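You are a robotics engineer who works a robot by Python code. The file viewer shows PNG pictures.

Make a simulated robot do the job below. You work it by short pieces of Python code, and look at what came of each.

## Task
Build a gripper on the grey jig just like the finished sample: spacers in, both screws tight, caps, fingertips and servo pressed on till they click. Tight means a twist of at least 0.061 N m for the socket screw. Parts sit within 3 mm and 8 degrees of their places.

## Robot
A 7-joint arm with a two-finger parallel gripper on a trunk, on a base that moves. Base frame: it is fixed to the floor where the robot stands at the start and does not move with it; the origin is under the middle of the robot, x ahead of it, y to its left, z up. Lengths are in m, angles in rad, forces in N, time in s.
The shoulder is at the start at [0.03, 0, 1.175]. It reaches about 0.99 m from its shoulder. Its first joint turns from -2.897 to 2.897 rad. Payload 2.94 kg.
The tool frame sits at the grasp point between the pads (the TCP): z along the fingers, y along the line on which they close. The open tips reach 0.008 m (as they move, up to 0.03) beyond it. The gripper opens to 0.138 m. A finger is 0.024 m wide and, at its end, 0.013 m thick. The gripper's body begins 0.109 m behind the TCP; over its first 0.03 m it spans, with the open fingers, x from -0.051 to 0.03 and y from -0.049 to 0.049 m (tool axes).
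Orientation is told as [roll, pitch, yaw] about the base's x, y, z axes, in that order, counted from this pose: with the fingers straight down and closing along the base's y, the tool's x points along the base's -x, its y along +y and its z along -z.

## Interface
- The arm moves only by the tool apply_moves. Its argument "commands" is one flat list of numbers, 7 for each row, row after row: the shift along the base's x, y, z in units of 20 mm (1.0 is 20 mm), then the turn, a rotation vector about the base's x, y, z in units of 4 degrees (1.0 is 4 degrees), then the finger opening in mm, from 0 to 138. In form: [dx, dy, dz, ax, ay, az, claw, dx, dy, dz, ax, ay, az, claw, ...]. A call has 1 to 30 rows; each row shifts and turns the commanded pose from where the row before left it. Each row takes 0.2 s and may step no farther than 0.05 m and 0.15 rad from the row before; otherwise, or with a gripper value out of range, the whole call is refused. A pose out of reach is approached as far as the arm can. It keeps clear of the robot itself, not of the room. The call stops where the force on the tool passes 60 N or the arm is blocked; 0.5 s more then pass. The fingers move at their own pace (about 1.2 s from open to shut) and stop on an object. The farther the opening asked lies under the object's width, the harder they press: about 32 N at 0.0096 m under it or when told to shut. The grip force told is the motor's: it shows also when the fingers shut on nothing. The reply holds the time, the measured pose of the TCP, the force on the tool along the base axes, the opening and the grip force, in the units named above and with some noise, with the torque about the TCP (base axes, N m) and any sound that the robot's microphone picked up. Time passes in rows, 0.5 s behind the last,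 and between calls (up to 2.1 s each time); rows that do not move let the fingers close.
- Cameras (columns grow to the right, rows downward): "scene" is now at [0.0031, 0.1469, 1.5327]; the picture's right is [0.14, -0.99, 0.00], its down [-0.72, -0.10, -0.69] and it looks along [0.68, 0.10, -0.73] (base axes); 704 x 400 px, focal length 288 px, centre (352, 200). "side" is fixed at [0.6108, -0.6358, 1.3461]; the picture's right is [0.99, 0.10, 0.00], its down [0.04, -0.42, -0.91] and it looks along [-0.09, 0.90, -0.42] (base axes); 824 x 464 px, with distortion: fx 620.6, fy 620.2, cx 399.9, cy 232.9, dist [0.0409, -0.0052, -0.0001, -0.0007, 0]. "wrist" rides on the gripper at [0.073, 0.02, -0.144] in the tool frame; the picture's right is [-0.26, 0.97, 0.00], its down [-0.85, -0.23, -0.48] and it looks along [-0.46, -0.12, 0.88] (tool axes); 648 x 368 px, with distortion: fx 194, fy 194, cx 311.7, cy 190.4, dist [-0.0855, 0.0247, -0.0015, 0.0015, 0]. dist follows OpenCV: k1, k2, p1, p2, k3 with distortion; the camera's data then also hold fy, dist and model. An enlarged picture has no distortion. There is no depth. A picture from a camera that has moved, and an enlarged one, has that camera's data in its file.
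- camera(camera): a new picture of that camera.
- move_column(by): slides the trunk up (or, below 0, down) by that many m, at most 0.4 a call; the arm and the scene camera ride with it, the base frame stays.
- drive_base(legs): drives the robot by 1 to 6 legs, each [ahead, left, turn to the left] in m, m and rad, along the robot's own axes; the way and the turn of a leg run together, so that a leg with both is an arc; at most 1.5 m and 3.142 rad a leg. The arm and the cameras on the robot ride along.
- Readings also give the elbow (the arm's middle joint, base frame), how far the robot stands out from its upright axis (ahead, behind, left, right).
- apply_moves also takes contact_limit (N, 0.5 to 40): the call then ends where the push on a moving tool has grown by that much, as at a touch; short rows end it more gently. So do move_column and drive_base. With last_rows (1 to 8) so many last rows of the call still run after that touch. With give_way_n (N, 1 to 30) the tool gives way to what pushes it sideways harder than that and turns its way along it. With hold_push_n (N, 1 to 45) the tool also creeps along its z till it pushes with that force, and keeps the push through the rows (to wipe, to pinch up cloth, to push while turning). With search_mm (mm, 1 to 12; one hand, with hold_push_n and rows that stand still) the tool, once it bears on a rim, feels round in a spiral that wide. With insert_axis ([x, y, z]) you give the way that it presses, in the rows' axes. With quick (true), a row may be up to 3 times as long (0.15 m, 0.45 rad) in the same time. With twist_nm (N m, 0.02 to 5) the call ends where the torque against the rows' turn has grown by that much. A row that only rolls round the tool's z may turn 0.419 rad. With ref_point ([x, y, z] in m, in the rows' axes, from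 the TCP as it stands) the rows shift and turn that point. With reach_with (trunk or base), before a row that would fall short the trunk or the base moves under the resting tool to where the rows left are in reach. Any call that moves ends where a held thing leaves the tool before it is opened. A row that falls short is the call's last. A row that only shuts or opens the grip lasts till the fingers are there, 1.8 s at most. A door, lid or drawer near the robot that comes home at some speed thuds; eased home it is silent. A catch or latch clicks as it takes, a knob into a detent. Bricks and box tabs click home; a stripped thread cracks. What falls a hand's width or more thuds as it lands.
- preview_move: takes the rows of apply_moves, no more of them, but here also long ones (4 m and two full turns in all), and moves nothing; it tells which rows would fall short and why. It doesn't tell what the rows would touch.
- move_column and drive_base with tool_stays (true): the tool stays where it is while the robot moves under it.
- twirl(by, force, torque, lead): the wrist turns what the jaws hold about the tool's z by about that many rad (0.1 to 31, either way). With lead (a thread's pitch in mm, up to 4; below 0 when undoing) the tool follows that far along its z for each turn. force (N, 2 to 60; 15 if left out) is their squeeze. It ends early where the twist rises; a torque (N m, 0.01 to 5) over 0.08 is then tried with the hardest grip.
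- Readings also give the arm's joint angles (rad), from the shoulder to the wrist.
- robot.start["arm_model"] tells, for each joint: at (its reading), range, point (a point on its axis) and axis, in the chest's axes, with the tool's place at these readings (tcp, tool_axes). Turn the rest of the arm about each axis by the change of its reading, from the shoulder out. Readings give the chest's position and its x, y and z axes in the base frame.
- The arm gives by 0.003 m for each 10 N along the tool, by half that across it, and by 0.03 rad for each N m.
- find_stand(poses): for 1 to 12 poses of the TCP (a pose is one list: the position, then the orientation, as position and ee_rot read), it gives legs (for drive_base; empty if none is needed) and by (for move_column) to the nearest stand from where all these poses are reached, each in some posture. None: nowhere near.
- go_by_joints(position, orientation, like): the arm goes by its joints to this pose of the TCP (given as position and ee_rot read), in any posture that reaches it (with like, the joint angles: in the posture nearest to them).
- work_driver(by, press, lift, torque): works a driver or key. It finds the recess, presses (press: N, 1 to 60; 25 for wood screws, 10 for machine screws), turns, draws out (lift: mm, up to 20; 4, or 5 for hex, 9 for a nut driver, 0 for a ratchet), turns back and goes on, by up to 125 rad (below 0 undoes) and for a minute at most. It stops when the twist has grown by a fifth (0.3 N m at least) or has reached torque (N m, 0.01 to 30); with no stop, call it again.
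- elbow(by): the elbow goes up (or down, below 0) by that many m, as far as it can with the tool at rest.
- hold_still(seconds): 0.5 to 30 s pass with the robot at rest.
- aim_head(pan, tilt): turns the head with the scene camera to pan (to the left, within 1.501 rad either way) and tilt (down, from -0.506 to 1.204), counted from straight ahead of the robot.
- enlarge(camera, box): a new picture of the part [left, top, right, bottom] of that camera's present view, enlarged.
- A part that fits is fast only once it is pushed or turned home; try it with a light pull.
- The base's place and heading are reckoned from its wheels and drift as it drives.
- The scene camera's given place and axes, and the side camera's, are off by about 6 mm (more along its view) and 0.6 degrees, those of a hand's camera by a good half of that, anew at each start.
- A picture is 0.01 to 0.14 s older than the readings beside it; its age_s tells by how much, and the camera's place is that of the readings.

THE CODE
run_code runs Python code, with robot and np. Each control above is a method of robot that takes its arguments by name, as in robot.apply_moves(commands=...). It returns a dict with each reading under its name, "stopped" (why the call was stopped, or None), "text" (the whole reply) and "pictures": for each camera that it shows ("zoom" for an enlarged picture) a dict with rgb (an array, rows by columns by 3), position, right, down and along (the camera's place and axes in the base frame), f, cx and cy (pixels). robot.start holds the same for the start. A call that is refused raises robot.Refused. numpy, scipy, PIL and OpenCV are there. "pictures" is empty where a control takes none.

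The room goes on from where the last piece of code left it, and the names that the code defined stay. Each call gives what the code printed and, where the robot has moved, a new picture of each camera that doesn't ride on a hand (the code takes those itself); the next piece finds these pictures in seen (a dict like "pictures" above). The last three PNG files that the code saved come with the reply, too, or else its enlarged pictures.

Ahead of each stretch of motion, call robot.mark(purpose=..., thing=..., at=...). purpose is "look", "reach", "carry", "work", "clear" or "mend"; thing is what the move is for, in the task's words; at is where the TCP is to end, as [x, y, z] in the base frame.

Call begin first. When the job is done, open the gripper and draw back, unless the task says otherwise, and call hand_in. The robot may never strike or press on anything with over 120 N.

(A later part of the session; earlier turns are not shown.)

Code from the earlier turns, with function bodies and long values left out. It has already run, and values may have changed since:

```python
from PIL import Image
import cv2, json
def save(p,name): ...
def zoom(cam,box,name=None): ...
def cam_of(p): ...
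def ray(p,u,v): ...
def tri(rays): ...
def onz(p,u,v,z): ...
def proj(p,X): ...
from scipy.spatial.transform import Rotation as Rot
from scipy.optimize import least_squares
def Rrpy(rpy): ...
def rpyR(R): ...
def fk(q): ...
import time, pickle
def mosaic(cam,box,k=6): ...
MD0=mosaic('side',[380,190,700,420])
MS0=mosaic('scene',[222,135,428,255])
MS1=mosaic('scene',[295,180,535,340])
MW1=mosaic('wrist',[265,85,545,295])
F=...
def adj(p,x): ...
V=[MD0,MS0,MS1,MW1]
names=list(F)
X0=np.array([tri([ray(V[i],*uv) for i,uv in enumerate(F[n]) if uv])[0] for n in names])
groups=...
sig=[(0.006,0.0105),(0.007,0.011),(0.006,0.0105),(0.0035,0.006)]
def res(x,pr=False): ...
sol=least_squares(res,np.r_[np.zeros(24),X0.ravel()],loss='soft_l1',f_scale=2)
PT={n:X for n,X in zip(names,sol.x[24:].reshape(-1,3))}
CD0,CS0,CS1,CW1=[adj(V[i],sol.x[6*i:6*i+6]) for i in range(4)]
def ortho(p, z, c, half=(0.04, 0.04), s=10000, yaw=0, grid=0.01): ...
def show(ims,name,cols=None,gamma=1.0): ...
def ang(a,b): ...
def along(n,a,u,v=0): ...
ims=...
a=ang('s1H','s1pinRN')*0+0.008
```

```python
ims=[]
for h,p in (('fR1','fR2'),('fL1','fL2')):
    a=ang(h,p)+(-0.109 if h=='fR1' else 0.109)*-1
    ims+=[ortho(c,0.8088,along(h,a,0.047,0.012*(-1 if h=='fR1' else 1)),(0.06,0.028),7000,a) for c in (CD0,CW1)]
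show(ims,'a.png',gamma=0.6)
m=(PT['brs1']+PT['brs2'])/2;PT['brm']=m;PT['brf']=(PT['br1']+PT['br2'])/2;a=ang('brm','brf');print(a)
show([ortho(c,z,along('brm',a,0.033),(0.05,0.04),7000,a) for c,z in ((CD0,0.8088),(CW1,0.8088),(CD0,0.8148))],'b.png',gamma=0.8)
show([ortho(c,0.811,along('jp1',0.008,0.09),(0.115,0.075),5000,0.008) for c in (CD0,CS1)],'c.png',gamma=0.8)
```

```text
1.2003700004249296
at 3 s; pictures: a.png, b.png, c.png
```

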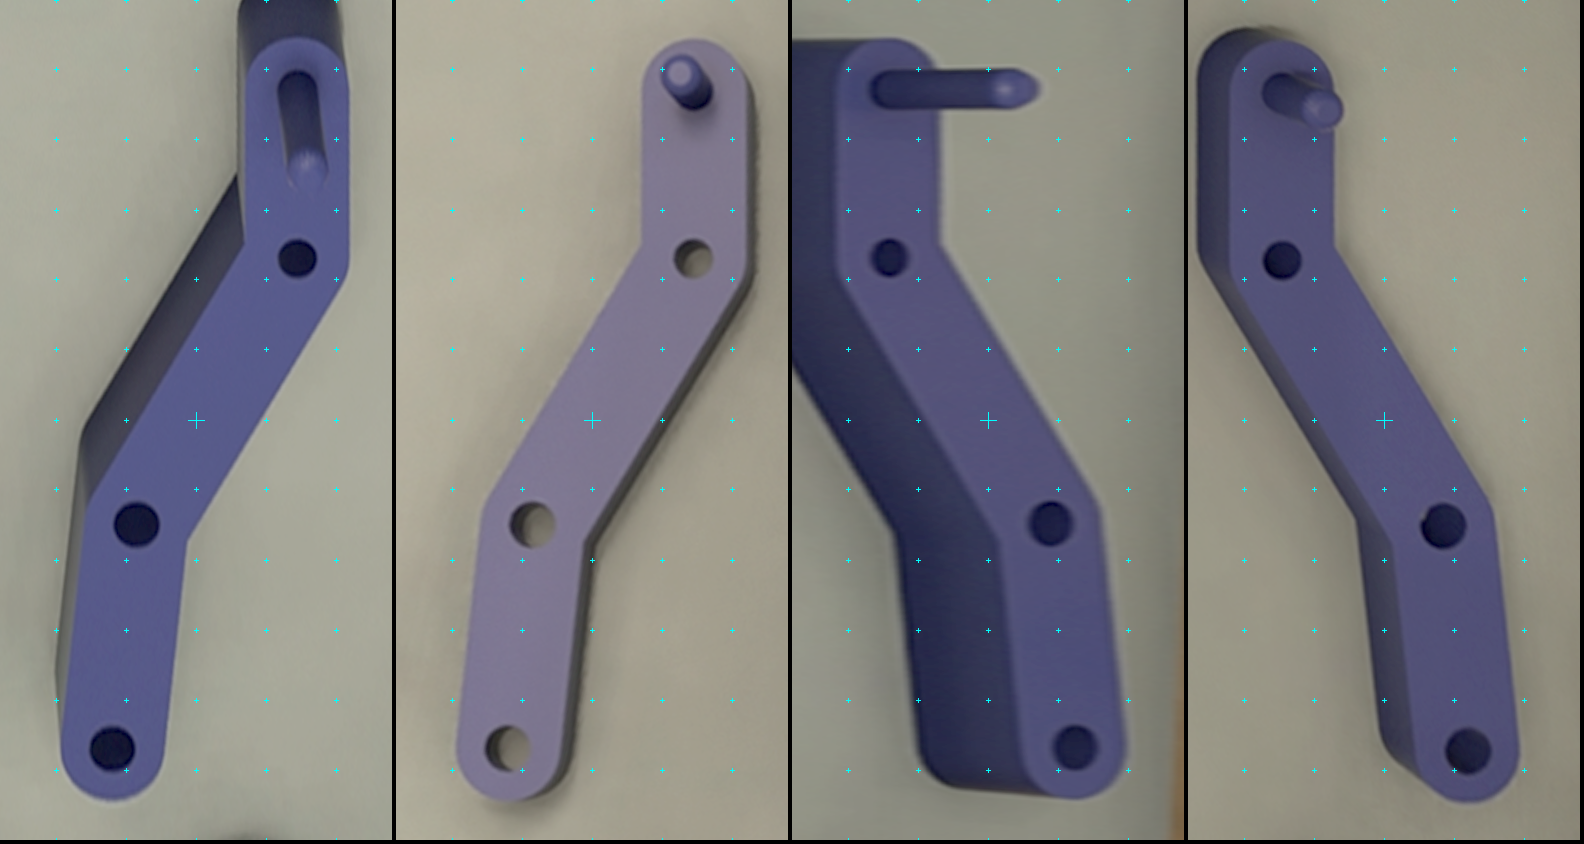

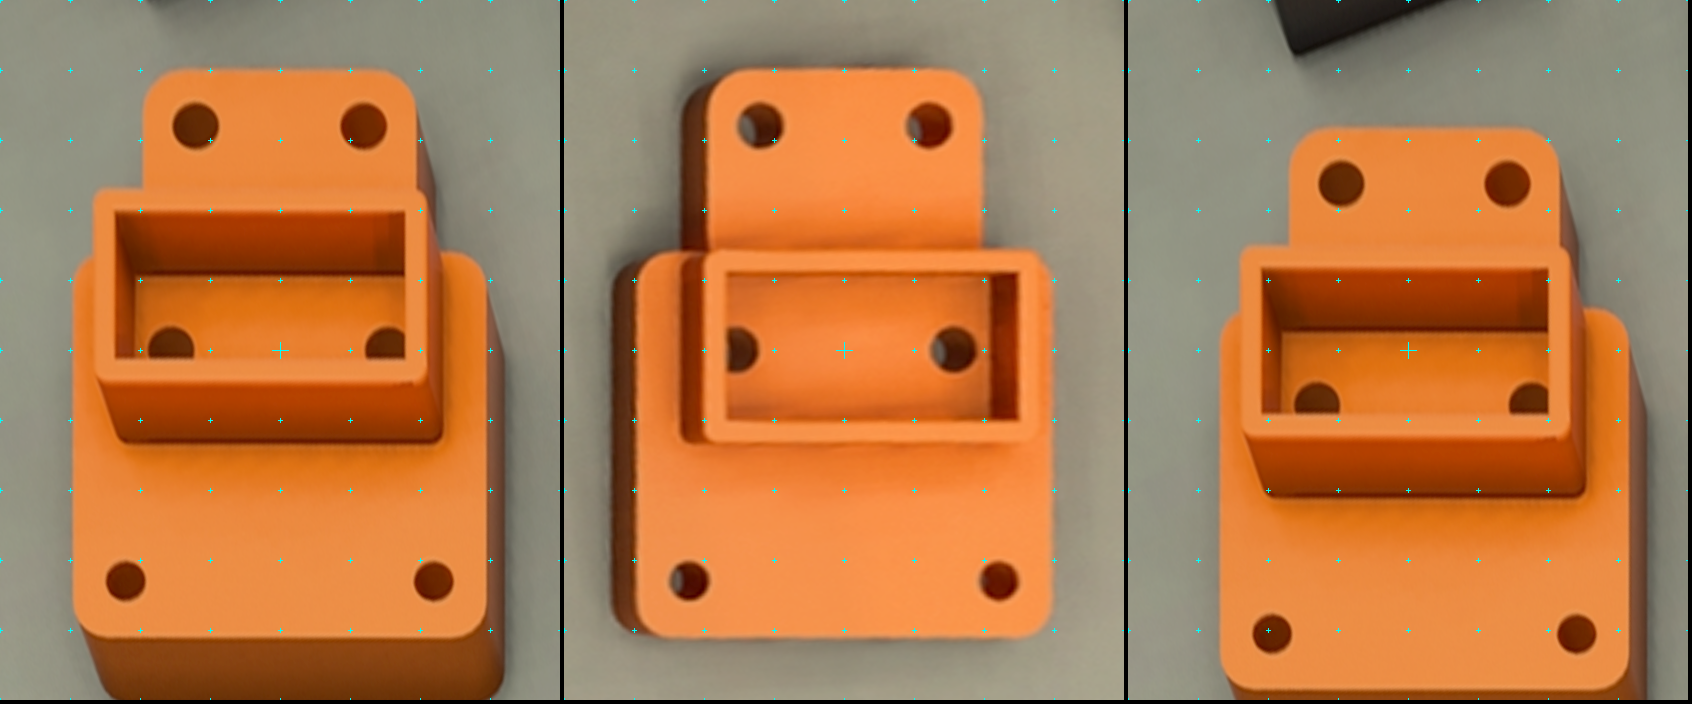

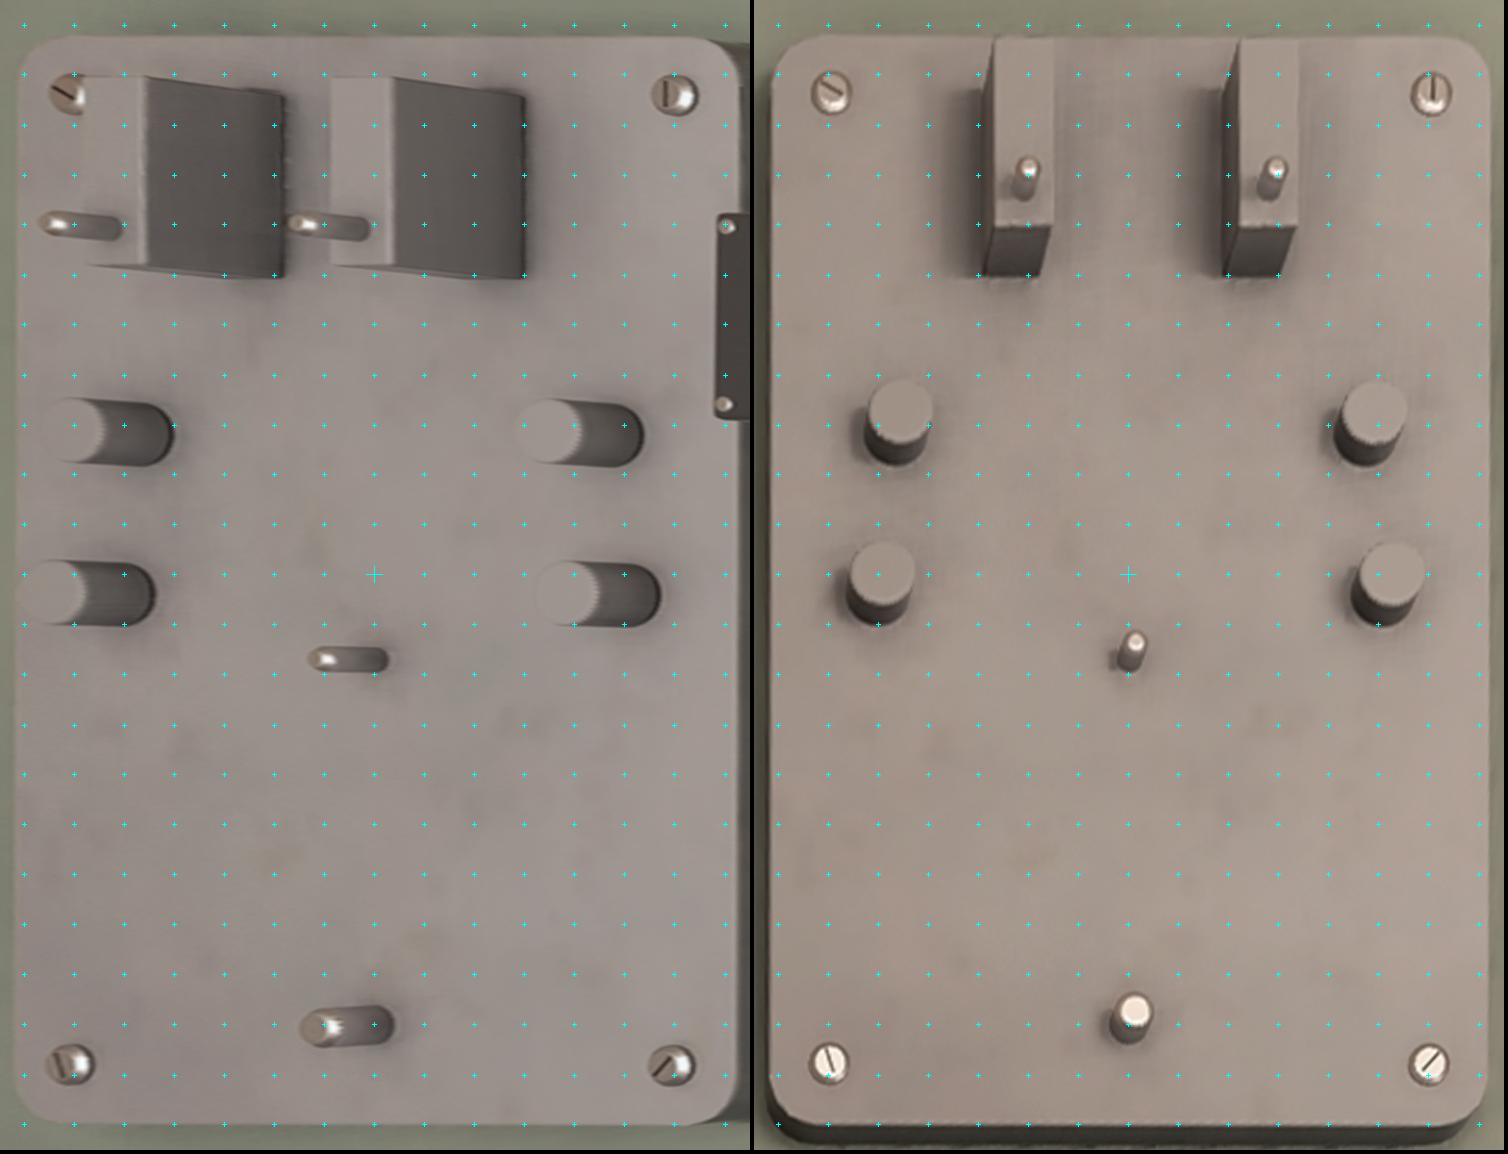

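```python
src=r'''
import numpy as np, cv2
from scipy.spatial.transform import Rotation as Rot
from scipy.ndimage import map_coordinates, gaussian_filter
def rpoly(P,R):
    # polygon ccw with rounded corners
    P=np.array(P,float);n=len(P);out=[]
    R=[R]*n if np.isscalar(R) else R
    for i in range(n):
        a,b,c=P[i-1],P[i],P[(i+1)%n];r=R[i]
        if r<=0: out.append(b);continue
        u=(a-b)/np.linalg.norm(a-b);v=(c-b)/np.linalg.norm(c-b);th=np.arccos(u@v)
        m=(u+v)/np.linalg.norm(u+v);cc=b+m*r/np.sin(th/2)
        p0=b+u*r/np.tan(th/2)-cc;p1=b+v*r/np.tan(th/2)-cc
        a0=np.arctan2(p0[1],p0[0]);d=(np.arctan2(p1[1],p1[0])-a0+np.pi)%(2*np.pi)-np.pi
        for t in np.linspace(0,1,9): out.append(cc+r*np.array([np.cos(a0+d*t),np.sin(a0+d*t)]))
    return np.array(out)
def rect(u0,u1,v0,v1,r=0): return rpoly([(u0,v0),(u1,v0),(u1,v1),(u0,v1)],r)
def stadium(a,b,r):
    a=np.array(a,float);b=np.array(b,float);t=np.arctan2(*(b-a)[::-1])
    s=np.linspace(-np.pi/2,np.pi/2,25)
    return np.r_[b+r*np.c_[np.cos(t+s),np.sin(t+s)],a+r*np.c_[np.cos(t+np.pi+s),np.sin(t+np.pi+s)]]
def gearpoly(ph):
    o=[]
    for k in range(10):
        a=np.radians(ph+36*k)
        for r,w in ((11.6,2.3),(13.9,2.25),(16,1.65),(18,0.85)): o.append((r,a-w/r))
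        for r,w in ((18,0.85),(16,1.65),(13.9,2.25),(11.6,2.3)): o.append((r,a+w/r))
    o=np.array(o);return np.c_[o[:,0]*np.cos(o[:,1]),o[:,0]*np.sin(o[:,1])]
class Pr:
    def __init__(s,poly,z0,z1,wt=1.,wb=0.3,edges=True):
        s.P=np.array(poly,float);s.z0=z0;s.z1=z1;s.wt=wt;s.wb=wb;s.edges=edges
        s.lo=s.P.min(0)-1;sz=np.ceil((s.P.max(0)+1-s.lo)*10).astype(int)
        m=np.zeros((sz[1],sz[0]),np.uint8);cv2.fillPoly(m,[np.round((s.P-s.lo)*10*16).astype(np.int32)],1,shift=4)
        s.m=cv2.erode(m,np.ones((3,3),np.uint8))>0
        Q=np.r_[s.P,s.P[:1]];L=np.linalg.norm(np.diff(Q,axis=0),axis=1);Q=Q[np.r_[True,L>1e-6]];L=L[L>1e-6];c=np.r_[0,np.cumsum(L)]
        t=np.arange(0.4,c[-1],0.9);i=np.searchsorted(c,t)-1
        s.T=np.diff(Q,axis=0)[i]/L[i,None];s.S=Q[i]+s.T*(t-c[i])[:,None]
    def inside(s,X):
        i=np.round((X[...,:2]-s.lo)*10).astype(int)
        ok=(X[...,2]>s.z0+.02)&(X[...,2]<s.z1-.02)&(i[...,0]>=0)&(i[...,1]>=0)&(i[...,0]<s.m.shape[1])&(i[...,1]<s.m.shape[0])
        o=np.zeros(X.shape[:-1],bool);o[ok]=s.m[i[ok][:,1],i[ok][:,0]];return o
    def samples(s,c):
        if not s.edges: return []
        n=len(s.S);o=[]
        if s.wt: o.append((np.c_[s.S,np.full(n,s.z1)],np.c_[s.T,np.zeros(n)],s.wt,'top'))
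        if s.wb:
            N=np.c_[s.T[:,1],-s.T[:,0]];d=c[:2]-s.S;k=(N*d).sum(1)>0.15*np.linalg.norm(c-np.r_[s.S.mean(0),s.z0])
            o.append((np.c_[s.S,np.full(n,s.z0)][k],np.c_[s.T,np.zeros(n)][k],s.wb,'bot'))
        return o
def circ(x,y,r,z,step=0.6):
    a=np.linspace(0,2*np.pi,max(12,int(2*np.pi*r/step)),endpoint=False)
    return np.c_[x+r*np.cos(a),y+r*np.sin(a),np.full(len(a),z)],np.c_[-np.sin(a),np.cos(a),0*a]
class Cy:
    def __init__(s,x,y,r,z0,z1,ch=0,wt=1.,wb=0.3,ws=1.): s.__dict__.update(x=x,y=y,r=r,z0=z0,z1=z1,ch=ch,wt=wt,wb=wb,ws=ws)
    def inside(s,X): return (X[...,2]>s.z0+.02)&(X[...,2]<s.z1-s.ch-.02)&((X[...,0]-s.x)**2+(X[...,1]-s.y)**2<(s.r-.1)**2)
    def samples(s,c):
        o=[];d=c[:2]-[s.x,s.y];D=np.linalg.norm(d)
        P,T=circ(s.x,s.y,s.r,s.z1-s.ch);N=(P[:,:2]-[s.x,s.y])/s.r;f=N@d/np.linalg.norm(c-[s.x,s.y,s.z1])
        if s.wt:
            if s.ch==0: o.append((P,T,s.wt,'ctop'))
            else:
                el=np.arctan2(c[2]-s.z1,D)
                if el>0.8: o.append((P[f<0],T[f<0],s.wt,'ctop'))
        if s.wb:
            Pb=P.copy();Pb[:,2]=s.z0;o.append((Pb[f>0.1],T[f>0.1],s.wb,'cbot'))
        if D>s.r*1.2 and s.ws:
            a=np.arctan2(d[1],d[0]);b=np.arccos(s.r/D);z=np.arange(s.z0+.7,s.z1-s.ch-.3,0.6/max(0.3,D/np.linalg.norm(c-[s.x,s.y,s.z1])))
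            for sg in (1,-1):
                o.append((np.c_[np.full(len(z),s.x+s.r*np.cos(a+sg*b)),np.full(len(z),s.y+s.r*np.sin(a+sg*b)),z],np.tile([0,0,-1.*sg],(len(z),1)),s.ws,'sil'))
        return o
class Ho:
    def __init__(s,x,y,r,z,w=1.5): s.__dict__.update(x=x,y=y,r=r,z=z,w=w)
    def inside(s,X): return np.zeros(X.shape[:-1],bool)
    def samples(s,c): return [(*circ(s.x,s.y,s.r,s.z,0.5),s.w,'hole')]
class Ed:
    def __init__(s,poly,z,w=1.): s.p=Pr(poly,z-1,z,wt=w,wb=0)
    def inside(s,X): return np.zeros(X.shape[:-1],bool)
    def samples(s,c): return s.p.samples(c)
def Tm(x,y,z,yaw=0):
    T=np.eye(4);T[:3,:3]=Rot.from_euler('z',yaw).as_matrix();T[:3,3]=x,y,z;return T
def TR(p,R):
    T=np.eye(4);T[:3,:3]=R;T[:3,3]=p;return T
def toW(T,P): return np.asarray(P,float)*1e-3@T[:3,:3].T+T[:3,3]
def toL(T,X): return (np.asarray(X)-T[:3,3])@T[:3,:3]*1e3
def pj(p,X):
    X=X-p['position'];z=X@p['along']
    return np.stack([X@p['right']/z*p['f']+p['cx'],X@p['down']/z*p['f']+p['cy']],-1)
STEPS=np.r_[np.arange(0.3,6,0.35),np.arange(6,40,1.),np.arange(40,130,3.)]*1e-3
def visible_samples(name,scene,p):
    cad,T=scene[name];c=toL(T,p['position']);P=[];D=[];W=[];L=[]
    for i,s in enumerate(cad):
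        for a,b,w,l in s.samples(c):
            if len(a): P.append(a);D.append(b);W.append(np.full(len(a),w));L+=[(i,l)]*len(a)
    if not P: return None
    P=np.concatenate(P);D=np.concatenate(D);W=np.concatenate(W);L=np.array(['%d%s'%l for l in L])
    X=toW(T,P);uv=pj(p,X);h,w=p['rgb'].shape[:2]
    k=(uv[:,0]>8)&(uv[:,1]>8)&(uv[:,0]<w-8)&(uv[:,1]<h-8)&((X-p['position'])@p['along']>0.02)
    P,D,W,L,X=P[k],D[k],W[k],L[k],X[k]
    if len(P)==0: return None
    d=p['position']-X;d/=np.linalg.norm(d,axis=1)[:,None]
    Y=X[:,None]+d[:,None]*STEPS[None,:,None];occ=np.zeros(len(X),bool)
    for n,(cd,Tn) in scene.items():
        if np.min(np.linalg.norm(Y[::7,::4]-Tn[:3,3],axis=-1))>(0.25 if n in('jig','hand') else 0.13): continue
        Yl=toL(Tn,Y)
        for s in cd:
            occ|=s.inside(Yl).any(1)
    # points buried in a neighbouring solid of the same part
    for s in cad:
        if isinstance(s,Pr):
            Q=P.copy();Q[:,2]+=np.where(np.char.endswith(L,'bot'),0.2,-0.2)
            own=np.char.startswith(L,'%d'%cad.index(s))
            occ|=s.inside(Q)&~own&~np.char.endswith(L,'hole')&~np.char.endswith(L,'bot')
    k=~occ
    return P[k],D[k],W[k],L[k]
def feat(p):
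    if '_f' not in p:
        im=np.sqrt(p['rgb'].astype(np.float32)/255.)
        p['_f']=cv2.GaussianBlur(im,(0,0),0.7)
    return p['_f']
def search(p,uv,n,R):
    im=feat(p);t=np.arange(-R-1,R+1.01,0.5);tg=np.c_[-n[:,1],n[:,0]]
    acc=0
    for o in (-1,0,1):
        Q=(uv[:,None]+n[:,None]*t[None,:,None]+o*tg[:,None]-0.5).astype(np.float32)
        acc=acc+cv2.remap(im,Q[...,0],Q[...,1],cv2.INTER_LINEAR)/3
    g=np.linalg.norm(acc[:,2:]-acc[:,:-2],axis=-1);t=t[1:-1]
    pk=np.zeros_like(g,bool);pk[:,1:-1]=(g[:,1:-1]>=g[:,:-2])&(g[:,1:-1]>g[:,2:])
    sc=np.where(pk,np.sqrt(g)*np.exp(-0.5*(t/(0.8*R))**2),0);i=np.clip(sc.argmax(1),1,len(t)-2);r=np.arange(len(uv))
    a,b,c=g[r,i-1],g[r,i],g[r,i+1];den=a-2*b+c
    off=t[i]+0.5*np.clip(np.where(den<-1e-9,0.5*(a-c)/np.minimum(den,-1e-9),0),-1,1)
    blk=(acc.max(-1).min(1)<0.02)
    return off,np.where((sc.max(1)>0)&~blk,b,0)
def measure(name,scene,p,S,Rmm):
    T=scene[name][1];P,D,W,L=S;X=toW(T,P);uv=pj(p,X);t=pj(p,toW(T,P+0.1*D))-uv
    t/=np.maximum(np.linalg.norm(t,axis=1),1e-9)[:,None];n=np.c_[t[:,1],-t[:,0]]
    z=(X-p['position'])@p['along'];ppm=p['f']/np.median(z)*1e-3
    off,g=search(p,uv,n,max(2.0,Rmm*ppm))
    w=W*np.clip((g-0.006)/0.03,0,1)
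    # jacobian of the normal offset wrt world shift of the point
    c=X-p['position'];xr=c@p['right'];yd=c@p['down']
    Ju=p['f']*(p['right'][None]/z[:,None]-(xr/z**2)[:,None]*p['along'][None]);Jv=p['f']*(p['down'][None]/z[:,None]-(yd/z**2)[:,None]*p['along'][None])
    J=n[:,:1]*Ju+n[:,1:]*Jv
    return X,off,w,J,ppm,L
def movecam(p,x):
    R=Rot.from_rotvec(x[3:6]).as_matrix();p['position']=p['position']+x[:3]
    for k in ('right','down','along'): p[k]=R@p[k]
def fit(scene,views,use,free,camfree={},Rs=(1.5,1.0,0.7,0.5,0.4,0.4),verbose=True,sigpx=1.5):
    # views: dict name->cam (changed in place); use: view->list of parts; free: part->6 sigmas (0 = fixed); camfree: view->6 sigmas
    keys=[('p',n) for n in free]+[('c',v) for v in camfree];ix={k:6*i for i,k in enumerate(keys)}
    sg=np.concatenate([np.array(free[n] if k=='p' else camfree[n],float) for k,n in keys]) if keys else np.zeros(0);act=sg>0;tot=np.zeros(len(sg))
    for it,Rmm in enumerate(Rs):
        if it in (0,2): SS={(v,n):visible_samples(n,scene,views[v]) for v in use for n in use[v]}
        rows=[];info={}
        for (v,n),S in SS.items():
            if S is None or len(S[0])==0: continue
            p=views[v];X,off,w,J,ppm,L=measure(n,scene,p,S,Rmm);A=np.zeros((len(X),len(sg)))
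            if n in free:
                i=ix['p',n];A[:,i:i+3]=J;A[:,i+3:i+6]=np.cross(X-scene[n][1][:3,3],J)
            if v in camfree:
                i=ix['c',v];A[:,i:i+3]=-J;A[:,i+3:i+6]=-np.cross(X-p['position'],J)
            rows.append((A,off,w,np.full(len(X),max(0.6,0.35*Rmm*ppm))));info[v,n]=(off,w,ppm,L)
        if not keys: break
        A,b,w,cs=[np.concatenate([r[i] for r in rows]) for i in range(4)];A=A[:,act];x=np.zeros(act.sum())
        for k in range(8):
            ww=w/(1+((b-A@x)/cs)**2)/sigpx**2
            H=A.T@(A*ww[:,None])+np.diag(1/sg[act]**2);x=np.linalg.solve(H,A.T@(ww*b)-tot[act]/sg[act]**2)
        dx=np.zeros(len(sg));dx[act]=x;tot+=dx
        for (k,n),i in ix.items():
            if k=='p':
                T=scene[n][1].copy();T[:3,3]+=dx[i:i+3];T[:3,:3]=Rot.from_rotvec(dx[i+3:i+6]).as_matrix()@T[:3,:3];scene[n]=(scene[n][0],T)
            else: movecam(views[n],dx[i:i+6])
    sd=np.zeros(len(sg))
    if keys: sd[act]=np.sqrt(np.diag(np.linalg.inv(H)))
    if verbose:
        for (k,n),i in ix.items(): print('  ',n,'d mm',np.round(tot[i:i+3]*1e3,2),'deg',np.round(np.degrees(tot[i+3:i+6]),2),'| sd',np.round(sd[i:i+3]*1e3,2),np.round(np.degrees(sd[i+3:i+6]),2))
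    return info
def overlay(scene,p,names,center=None,half=0.05,size=700,gamma=0.75,col=(0,255,255)):
    if center is None: center=scene[names[0]][1][:3,3]
    center=np.array(center,float);c=pj(p,center[None])[0];ppm=p['f']/((center-p['position'])@p['along']);s=size/(2*half*ppm)
    M=np.array([[s,0,size/2-s*c[0]+0.5*s-0.5],[0,s,size/2-s*c[1]+0.5*s-0.5]])
    im=cv2.warpAffine(p['rgb'],M,(size,size),flags=cv2.INTER_CUBIC);im=(255*(im/255.)**gamma).astype(np.uint8)
    for n in names:
        S=visible_samples(n,scene,p)
        if S is None: continue
        for q in (pj(p,toW(scene[n][1],S[0]))-c)*s+size/2-0.5:
            cv2.circle(im,(int(q[0]*16),int(q[1]*16)),12,col,-1,cv2.LINE_AA,4)
    return im
'''
open('fitlib.py','w').write(src);exec(src)
def pin(x,y,z0,z1,r=2.5): return Cy(x,y,r,z0,z1,ch=1.5,wt=0,wb=0.3,ws=1.)
def mkcad():
    C={};t=8
    C['base']=[Pr(rpoly([(-12,-16),(13,-16),(13,-34),(99,-34),(99,34),(13,34),(13,16),(-12,16)],[3,0,8,8,8,8,0,3]),0,t),Ho(0,0,4.25,t),Ho(73,0,2.75,t)]
    for s in (1,-1):
        C['base']+=[Cy(23,22*s,7,t,26),Ho(23,22*s,2.6,26,0.6),pin(56,15.5*s,t,31.5),pin(88,12*s,t,31.5)]
    link=[Pr(stadium((0,0),(46,0),7),0,t),Ho(0,0,3.25,t),pin(46,0,t,24)]
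    C['link']=link
    C['yellow']=link+[Pr(gearpoly(-4),0,t)];C['white']=link+[Pr(gearpoly(-14),0,t)]
    for nm,s in (('fingerR',1),('fingerL',-1)):
        h=[(0,0),(32,3.5*s),(70.4,26.7*s),(94.4,26.7*s)]
        C[nm]=[Pr(stadium(h[i],h[i+1],7.5),0,t) for i in range(3)]+[Ho(*h[0],3.25,t),Ho(*h[1],3.25,t),Ho(*h[2],2.75,t),pin(*h[3],t,17.5)]
    C['bridge']=[Pr(rpoly([(-8,-29.5),(47,-29.5),(47,-19.5),(73,-19.5),(73,19.5),(47,19.5),(47,29.5),(-8,29.5)],[6,6,0,6,6,0,6,6]),0,t),Pr(rect(19.5,46.5,-23.5,23.5,2),t,15),Ed(rect(22.4,43.6,-20.7,20.7),15)]
    for s in (1,-1): C['bridge']+=[Ho(0,22*s,2.75,t),Ho(65,12*s,3.25,t)]
    C['jig']=[Pr(rect(-20,197.5,-72,72,10),-10,0,wt=0.5,wb=0.1),Cy(0,0,4,0,6.5,ch=1.5,wt=0),pin(73,0,0,6.5)]
    for s in (1,-1):
        C['jig']+=[Cy(85.6,50.5*s,6.5,0,6.7,wt=0.5),Cy(117.6,47*s,6.5,0,6.7,wt=0.5),Pr(rect(149.5,186.5,24*s-6,24*s+6),0,16,wt=0.5),pin(156,24*s,16,22.5)]
        C['jig']+=[Ho(-8,60*s,4.2,0.2,0.3),Ho(186,60*s,4.2,0.2,0.3)]
    C['spacer']=[Cy(0,0,6.5,0,9.5,ch=0.5),Ho(0,0,3.25,9.5,0.7)]
    C['cap']=[Cy(0,0,7,0,11,ch=1.2)]
    C['tip']=[Cy(0,0,10,0,15,ch=1.2)]
    C['servo']=[Pr(rect(-10,10,-20,20,1.5),0,31.5)]
    C['screw']=[Cy(0,0,4.25,-5,0,ch=0.4),Cy(0,0,2.4,-11,-5,wt=0,wb=0)]
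    return C
CAD=mkcad();ZT=0.8008
def T2(h,a): return Tm(PT[h][0],PT[h][1],ZT,a)
SC={'jig':(CAD['jig'],Tm(*PT['jp1'][:2],0.8108,0.007)),
'base':(CAD['base'],T2('bH',ang('bH','bh'))),'yellow':(CAD['yellow'],T2('yH',ang('yH','yP'))),'white':(CAD['white'],T2('wH',ang('wH','wP'))),
'linkR':(CAD['link'],T2('kRH',ang('kRH','kRP'))),'linkL':(CAD['link'],T2('kLH',ang('kLH','kLP'))),
'fingerA':(CAD['fingerL'],T2('fR1',ang('fR1','fR2')+0.109)),'fingerB':(CAD['fingerR'],T2('fL1',ang('fL1','fL2')-0.109)),
'bridge':(CAD['bridge'],T2('brm',ang('brm','brf')))}
for n in ('spN','spF','spL1','spL2'): SC[n]=(CAD['spacer'],T2(n,0))
for n in ('capN1','capN2','capF','capL'): SC[n]=(CAD['cap'],T2(n,0))
for n in ('redR','redL'): SC[n]=(CAD['tip'],T2(n,0))
PT['sv']=(PT['sv1']+PT['sv2']+PT['sv3']+PT['sv4'])/4;SC['servo']=(CAD['servo'],T2('sv',ang('sv1','sv3')+np.pi/2))
for n in ('scr1','scr2'): SC[n]=(CAD['screw'],Tm(*PT[n]))
show([overlay(SC,CD0,list(SC),c,0.11,950) for c in ([0.63,0.22,0.81],[0.80,0.2,0.81])],'a.png')
show([overlay(SC,CD0,list(SC),c,0.07,950) for c in ([0.58,0.12,0.81],[0.80,0.06,0.81])],'b.png')
```

```text
at 3 s; pictures: a.png, b.png
```

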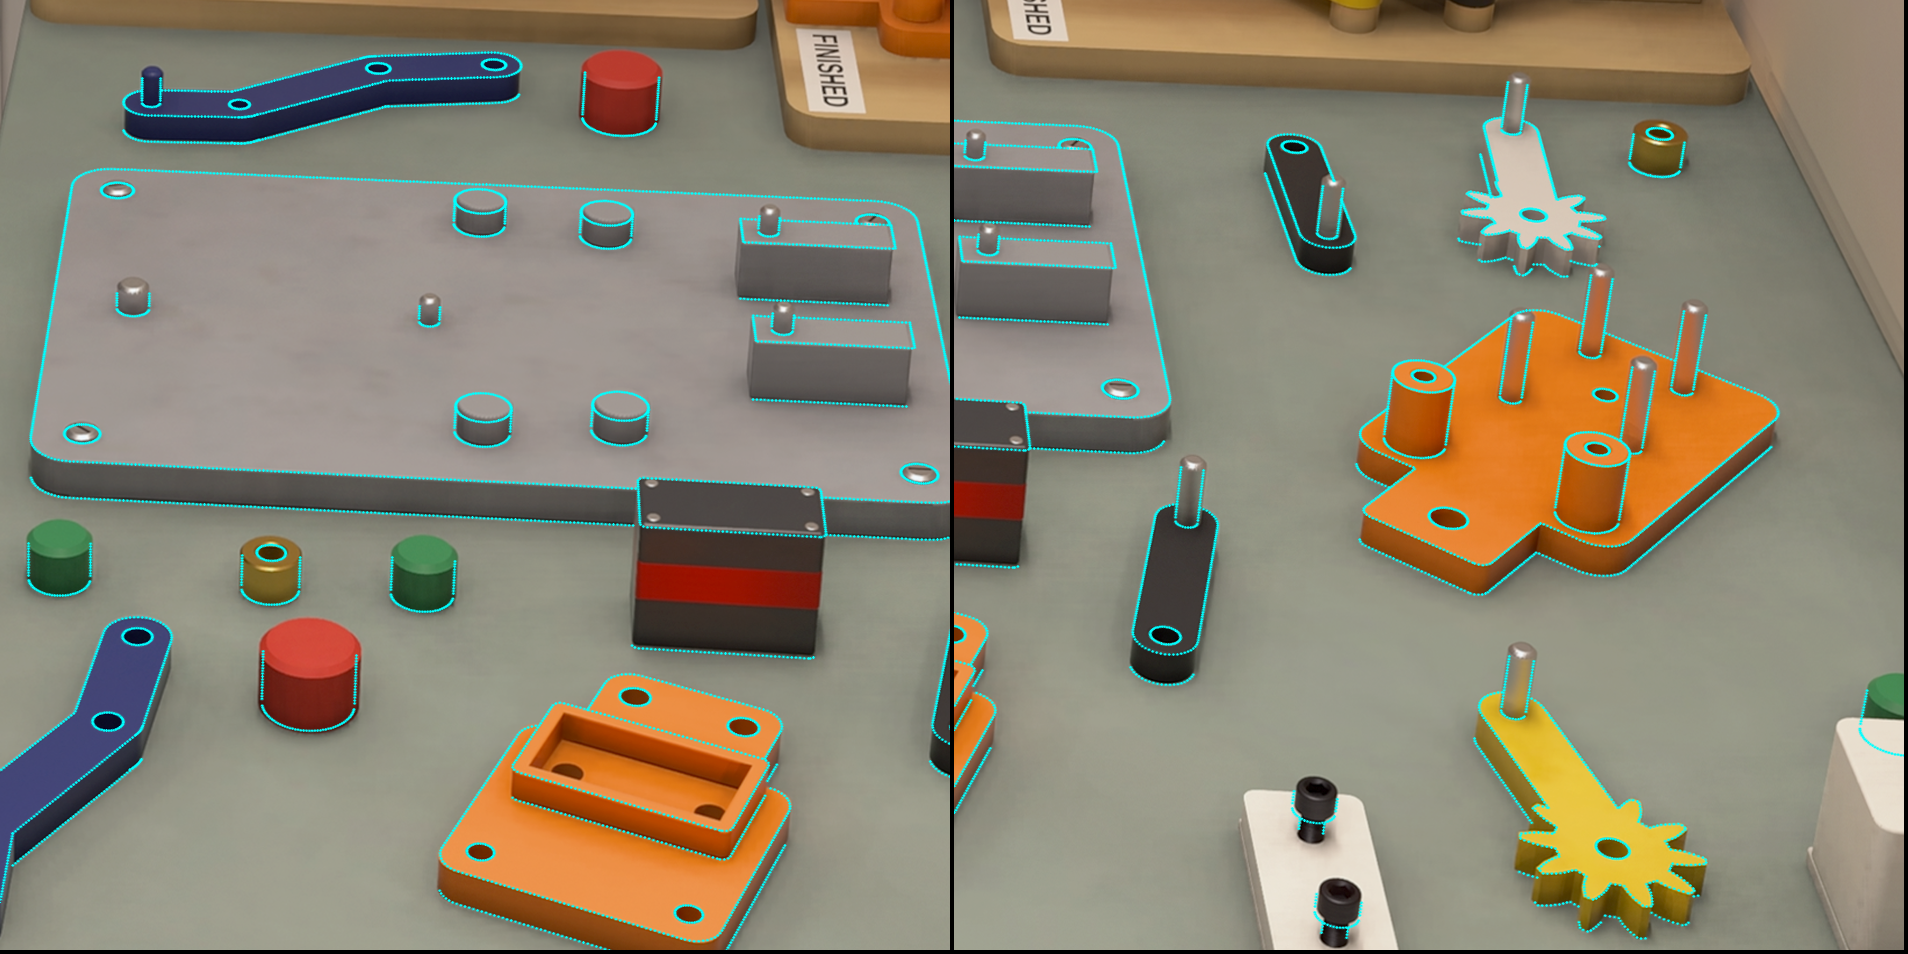

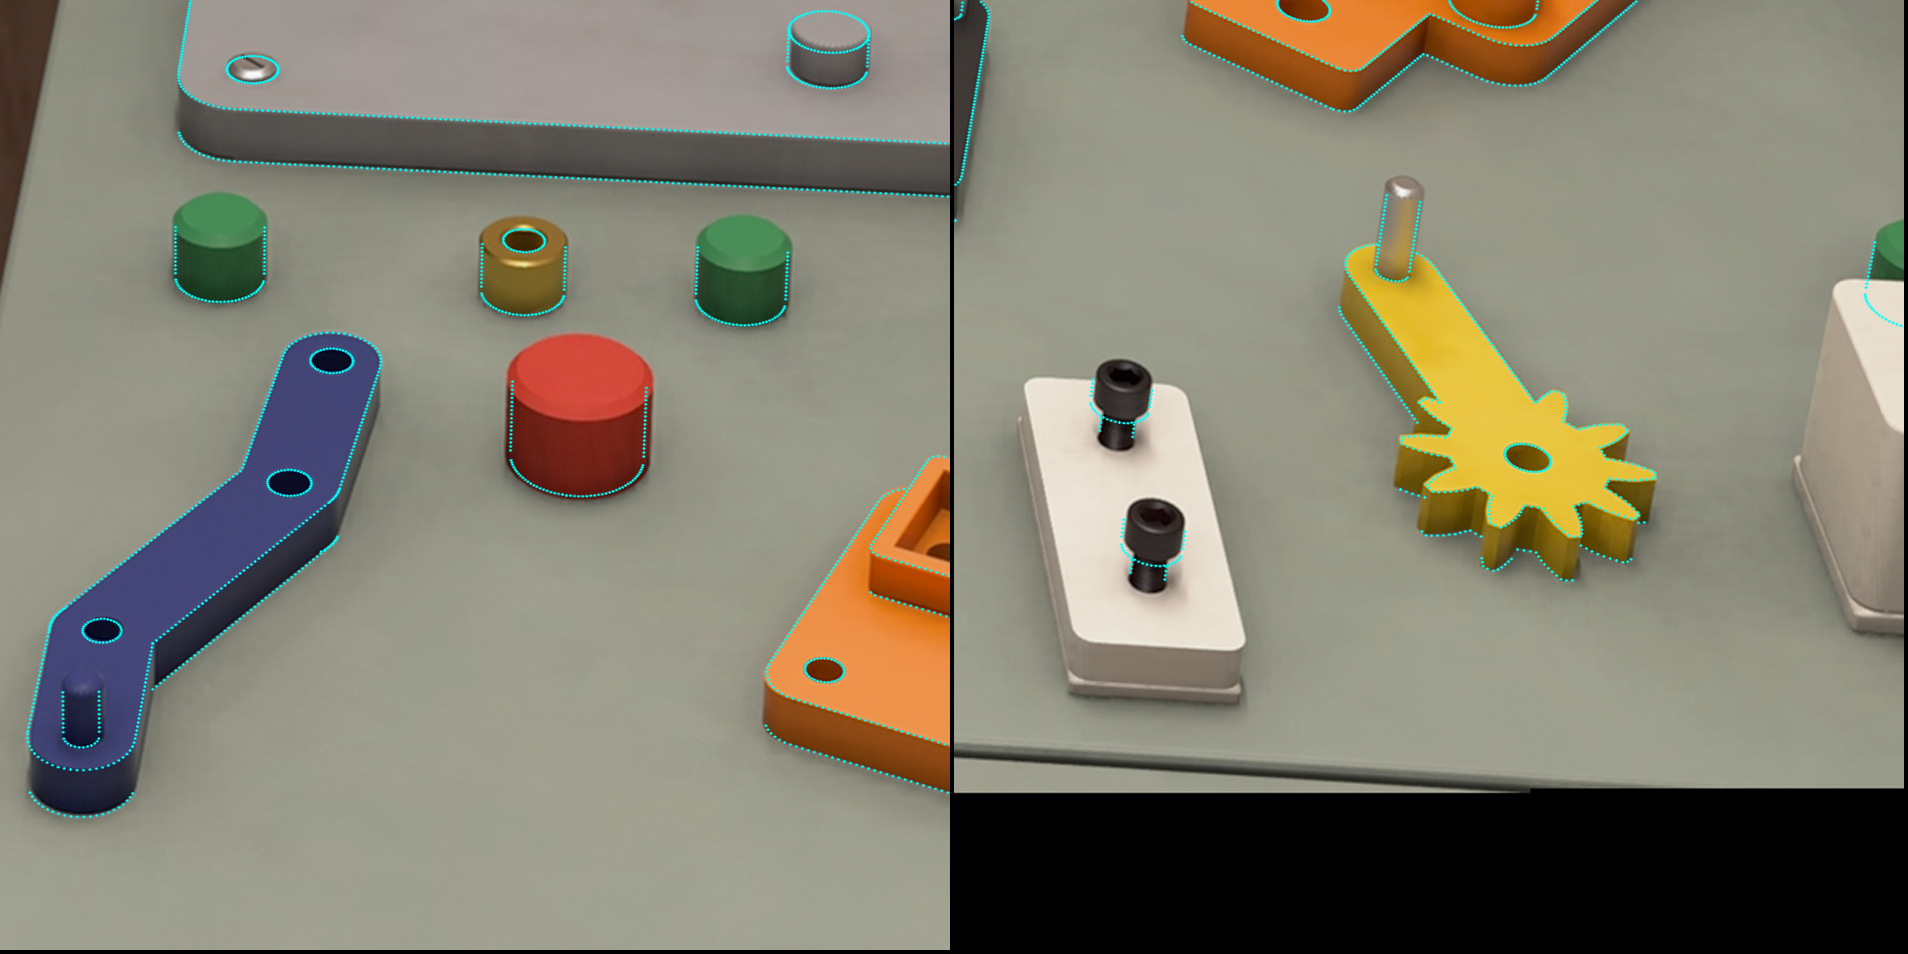

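```python
VW={'D':CD0,'S0':CS0,'S1':CS1,'W1':CW1}
flat=[.002,.002,0,0,0,.05];rnd=[.002,.002,0,0,0,0]
isround=lambda n:n.startswith(('sp','cap','red','scr'))
allp=list(SC)
use={'D':[n for n in allp if n not in('spL1','spL2','capL','capF')],'S0':allp,'S1':[n for n in allp if n not in('bridge','scr1','scr2')],'W1':[n for n in allp if n not in('jig','linkL')]}
free={n:(rnd if isround(n) else flat) for n in allp}
for n in ('scr1','scr2'): free[n]=[.002,.002,.002,0,0,0]
free['jig']=[0,0,0,0,0,0]
cf={v:[.002]*3+[.003]*3 for v in VW}
t0=time.time();info=fit(SC,VW,use,free,cf,Rs=(1.0,0.8,0.7,0.6,0.5));print(time.time()-t0)
def resid(info,v,names):
    for n in names:
        if (v,n) not in info: continue
        off,w,ppm,L=info[v,n];print(v,n,' '.join('%s:%.2f(%.2f)'%(l,np.median(off[(L==l)&(w>0.1)])/ppm,np.std(off[(L==l)&(w>0.1)])/ppm) for l in sorted(set(L)) if ((L==l)&(w>0.1)).sum()>3))
resid(info,'D',allp);resid(info,'W1',['base','fingerA','bridge','spN','capN1','capN2','redR','servo'])
```

```text
jig d mm [0. 0. 0.] deg [0. 0. 0.] | sd [0. 0. 0.] [0. 0. 0.]
   base d mm [-0.1   0.28  0.  ] deg [0.   0.   0.28] | sd [0.06 0.07 0.  ] [0.   0.   0.04]
   yellow d mm [-0.07  0.5   0.  ] deg [ 0.    0.   -0.23] | sd [0.1  0.08 0.  ] [0.   0.   0.07]
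   white d mm [-0.21  0.3   0.  ] deg [ 0.    0.   -0.35] | sd [0.07 0.08 0.  ] [0.   0.   0.08]
   linkR d mm [-0.06  0.55  0.  ] deg [ 0.    0.   -0.16] | sd [0.08 0.07 0.  ] [0.   0.   0.09]
   linkL d mm [-0.57  0.27  0.  ] deg [0.   0.   0.39] | sd [0.08 0.09 0.  ] [0.   0.   0.13]
   fingerA d mm [-0.17  0.09  0.  ] deg [0.   0.   0.18] | sd [0.06 0.07 0.  ] [0.   0.   0.03]
   fingerB d mm [-0.26  0.36  0.  ] deg [0.   0.   0.07] | sd [0.07 0.06 0.  ] [0.   0.   0.04]
   bridge d mm [-0.13  0.16  0.  ] deg [0.   0.   0.02] | sd [0.09 0.06 0.  ] [0.   0.   0.04]
   spN d mm [ 0.19 -0.4   0.  ] deg [0. 0. 0.] | sd [0.08 0.08 0.  ] [0. 0. 0.]
   spF d mm [0.44 1.1  0.  ] deg [0. 0. 0.] | sd [0.12 0.13 0.  ] [0. 0. 0.]
   spL1 d mm [0.  1.3 0. ] deg [0. 0. 0.] | sd [0.17 0.14 0.  ] [0. 0. 0.]
   spL2 d mm [0.33 0.44 0.  ] deg [0. 0. 0.] | sd [0.2  0.16 0.  ] [0. 0. 0.]
   capN1 d mm [ 0.37 -0.06  0.  ] deg [0. 0. 0.] | sd [0.09 0.1  0.  ] [0. 0. 0.]
   capN2 d mm [ 0.69 -0.19  0.  ] deg [0. 0. 0.] | sd [0.1 0.1 0. ] [0. 0. 0.]
   capF d mm [0.53 0.14 0.  ] deg [0. 0. 0.] | sd [0.27 0.15 0.  ] [0. 0. 0.]
   capL d mm [0.95 2.06 0.  ] deg [0. 0. 0.] | sd [0.22 0.18 0.  ] [0. 0. 0.]
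   redR d mm [0.9  0.14 0.  ] deg [0. 0. 0.] | sd [0.09 0.09 0.  ] [0. 0. 0.]
   redL d mm [ 0.54 -0.    0.  ] deg [0. 0. 0.] | sd [0.1 0.1 0. ] [0. 0. 0.]
   servo d mm [-0.11  0.3   0.  ] deg [0.   0.   0.09] | sd [0.08 0.06 0.  ] [0.   0.   0.22]
   scr1 d mm [0.03 0.43 0.66] deg [0. 0. 0.] | sd [0.14 0.17 0.2 ] [0. 0. 0.]
   scr2 d mm [0.04 0.56 0.78] deg [0. 0. 0.] | sd [0.14 0.17 0.2 ] [0. 0. 0.]
   D d mm [-0.43  0.38  0.22] deg [-0.02 -0.06  0.02] | sd [0.4  0.17 0.24] [0.01 0.01 0.02]
   S0 d mm [ 1.54 -1.96  1.17] deg [0.03 0.12 0.12] | sd [0.24 0.43 0.4 ] [0.02 0.02 0.02]
   S1 d mm [ 1.32 -0.41  2.43] deg [0.03 0.18 0.05] | sd [0.31 0.41 0.39] [0.03 0.03 0.02]
   W1 d mm [ 0.35 -0.94  0.11] deg [0.09 0.08 0.13] | sd [0.15 0.18 0.16] [0.02 0.02 0.02]
6.974582195281982
D jig 0top:-0.11(0.07) 10cbot:0.12(0.10) 10ctop:-0.03(0.28) 10sil:-0.05(0.18) 11bot:0.23(0.04) 11top:-0.19(0.20) 12cbot:0.24(0.08) 12sil:-0.08(0.18) 13hole:-0.12(0.24) 14hole:-0.15(0.31) 1cbot:0.14(0.08) 1sil:-0.08(0.17) 2cbot:0.06(0.09) 2sil:0.07(0.15) 3cbot:0.11(0.12) 3ctop:0.08(0.32) 3sil:-0.08(0.24) 4cbot:0.07(0.11) 4ctop:-0.04(0.30) 4sil:-0.08(0.22) 5bot:0.21(0.13) 5top:-0.21(0.27) 6cbot:0.23(0.06) 6sil:-0.06(0.15) 7hole:-0.07(0.20) 8hole:-0.23(0.27) 9cbot:0.13(0.12) 9ctop:0.06(0.31) 9sil:-0.06(0.20)
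D base 0bot:0.10(0.09) 0top:0.01(0.10) 10cbot:-0.18(0.11) 10sil:0.32(0.23) 1hole:0.03(0.06) 2hole:-0.02(0.08) 3cbot:0.22(0.11) 3ctop:-0.06(0.16) 3sil:-0.16(0.08) 4hole:0.10(0.09) 5cbot:-0.18(0.12) 5sil:0.37(0.21) 6cbot:-0.16(0.15) 6sil:0.31(0.27) 7cbot:0.15(0.11) 7ctop:-0.05(0.19) 7sil:-0.15(0.17) 8hole:0.07(0.09) 9cbot:-0.24(0.17) 9sil:0.43(0.22)
D yellow 0bot:0.05(0.10) 0top:-0.05(0.06) 1hole:0.01(0.05) 2cbot:-0.21(0.08) 2sil:0.33(0.20) 3bot:0.05(0.09) 3top:-0.12(0.12)
D white 0top:-0.07(0.05) 1hole:0.05(0.04) 2cbot:-0.08(0.06) 2sil:0.30(0.43) 3bot:-0.05(0.16) 3top:-0.14(0.10)
D linkR 0bot:0.20(0.04) 0top:0.06(0.08) 1hole:0.12(0.04) 2cbot:0.11(0.27) 2sil:0.48(0.26)
D linkL 0bot:0.28(0.07) 0top:-0.08(0.16) 1hole:0.18(0.11) 2cbot:-0.13(0.19) 2sil:0.33(0.15)
D fingerA 0bot:0.12(0.10) 0top:0.05(0.06) 1bot:0.14(0.04) 1top:0.01(0.06) 2bot:0.31(0.05) 2top:0.10(0.10) 3hole:0.05(0.04) 4hole:0.03(0.06) 5hole:0.06(0.17) 6cbot:-0.08(0.06) 6sil:0.28(0.07)
D fingerB 0bot:0.15(0.06) 0top:0.03(0.09) 1bot:0.15(0.02) 1top:0.01(0.05) 2bot:0.19(0.09) 2top:0.02(0.10) 3hole:0.07(0.09) 4hole:0.10(0.09) 5hole:0.05(0.15) 6cbot:-0.15(0.12) 6sil:0.36(0.27)
D bridge 0bot:0.06(0.08) 0top:-0.04(0.07) 1bot:0.07(0.04) 1top:-0.11(0.13) 3hole:-0.01(0.02) 4hole:0.00(0.03) 5hole:-0.01(0.03) 6hole:-0.01(0.02)
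D spN 0cbot:-0.03(0.21) 0sil:0.04(0.19) 1hole:0.02(0.24)
D spF 0cbot:0.08(0.14) 0sil:0.39(0.26) 1hole:0.13(0.16)
D capN1 0cbot:-0.12(0.19) 0sil:-0.00(0.08)
D capN2 0cbot:0.04(0.22) 0sil:-0.17(0.12)
D redR 0cbot:-0.14(0.28) 0sil:-0.08(0.17)
D redL 0cbot:0.19(0.32) 0sil:0.00(0.16)
D servo 0bot:0.55(0.33) 0top:0.14(0.17)
D scr1 0cbot:0.14(0.11) 0sil:-0.31(0.03) 1sil:-0.07(0.05)
D scr2 0cbot:0.12(0.18) 0sil:-0.31(0.03) 1sil:-0.07(0.05)
W1 base 0bot:0.21(0.06) 0top:-0.02(0.15) 10cbot:-0.18(0.09) 10sil:0.37(0.32) 1hole:0.09(0.09) 2hole:-0.10(0.32) 3cbot:0.44(0.12) 3ctop:0.03(0.28) 3sil:-0.26(0.28) 4hole:0.05(0.10) 5cbot:-0.28(0.04) 5sil:0.49(0.40) 6cbot:-0.18(0.10) 6sil:0.43(0.34) 7cbot:0.43(0.08) 7ctop:0.05(0.28) 7sil:-0.24(0.14) 8hole:0.06(0.07) 9cbot:-0.16(0.08) 9sil:0.48(0.40)
W1 fingerA 0bot:-0.01(0.11) 0top:0.01(0.11) 1bot:0.11(0.05) 1top:-0.00(0.04) 2bot:-0.08(0.15) 2top:0.01(0.14) 3hole:0.02(0.18) 4hole:0.05(0.15) 5hole:0.01(0.20) 6cbot:-0.40(0.15) 6sil:0.43(0.26)
W1 bridge 0bot:0.07(0.12) 0top:-0.13(0.10) 1bot:0.13(0.05) 1top:0.15(0.18) 3hole:0.09(0.07) 4hole:0.04(0.02) 5hole:0.07(0.09) 6hole:0.07(0.08)
W1 spN 0cbot:-0.56(0.42) 0ctop:0.06(0.07) 0sil:-0.14(0.24) 1hole:-0.38(0.19)
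W1 capN1 0cbot:-0.43(0.44) 0ctop:-0.20(0.25) 0sil:-0.00(0.33)
W1 capN2 0cbot:-0.71(0.21) 0ctop:-0.16(0.10) 0sil:0.41(0.10)
W1 redR 0cbot:-0.41(0.40) 0ctop:-0.03(0.21) 0sil:0.20(0.29)
W1 servo 0bot:0.44(0.04) 0top:0.15(0.14)
at 3 s; pictures: none, as the robot has not moved
```

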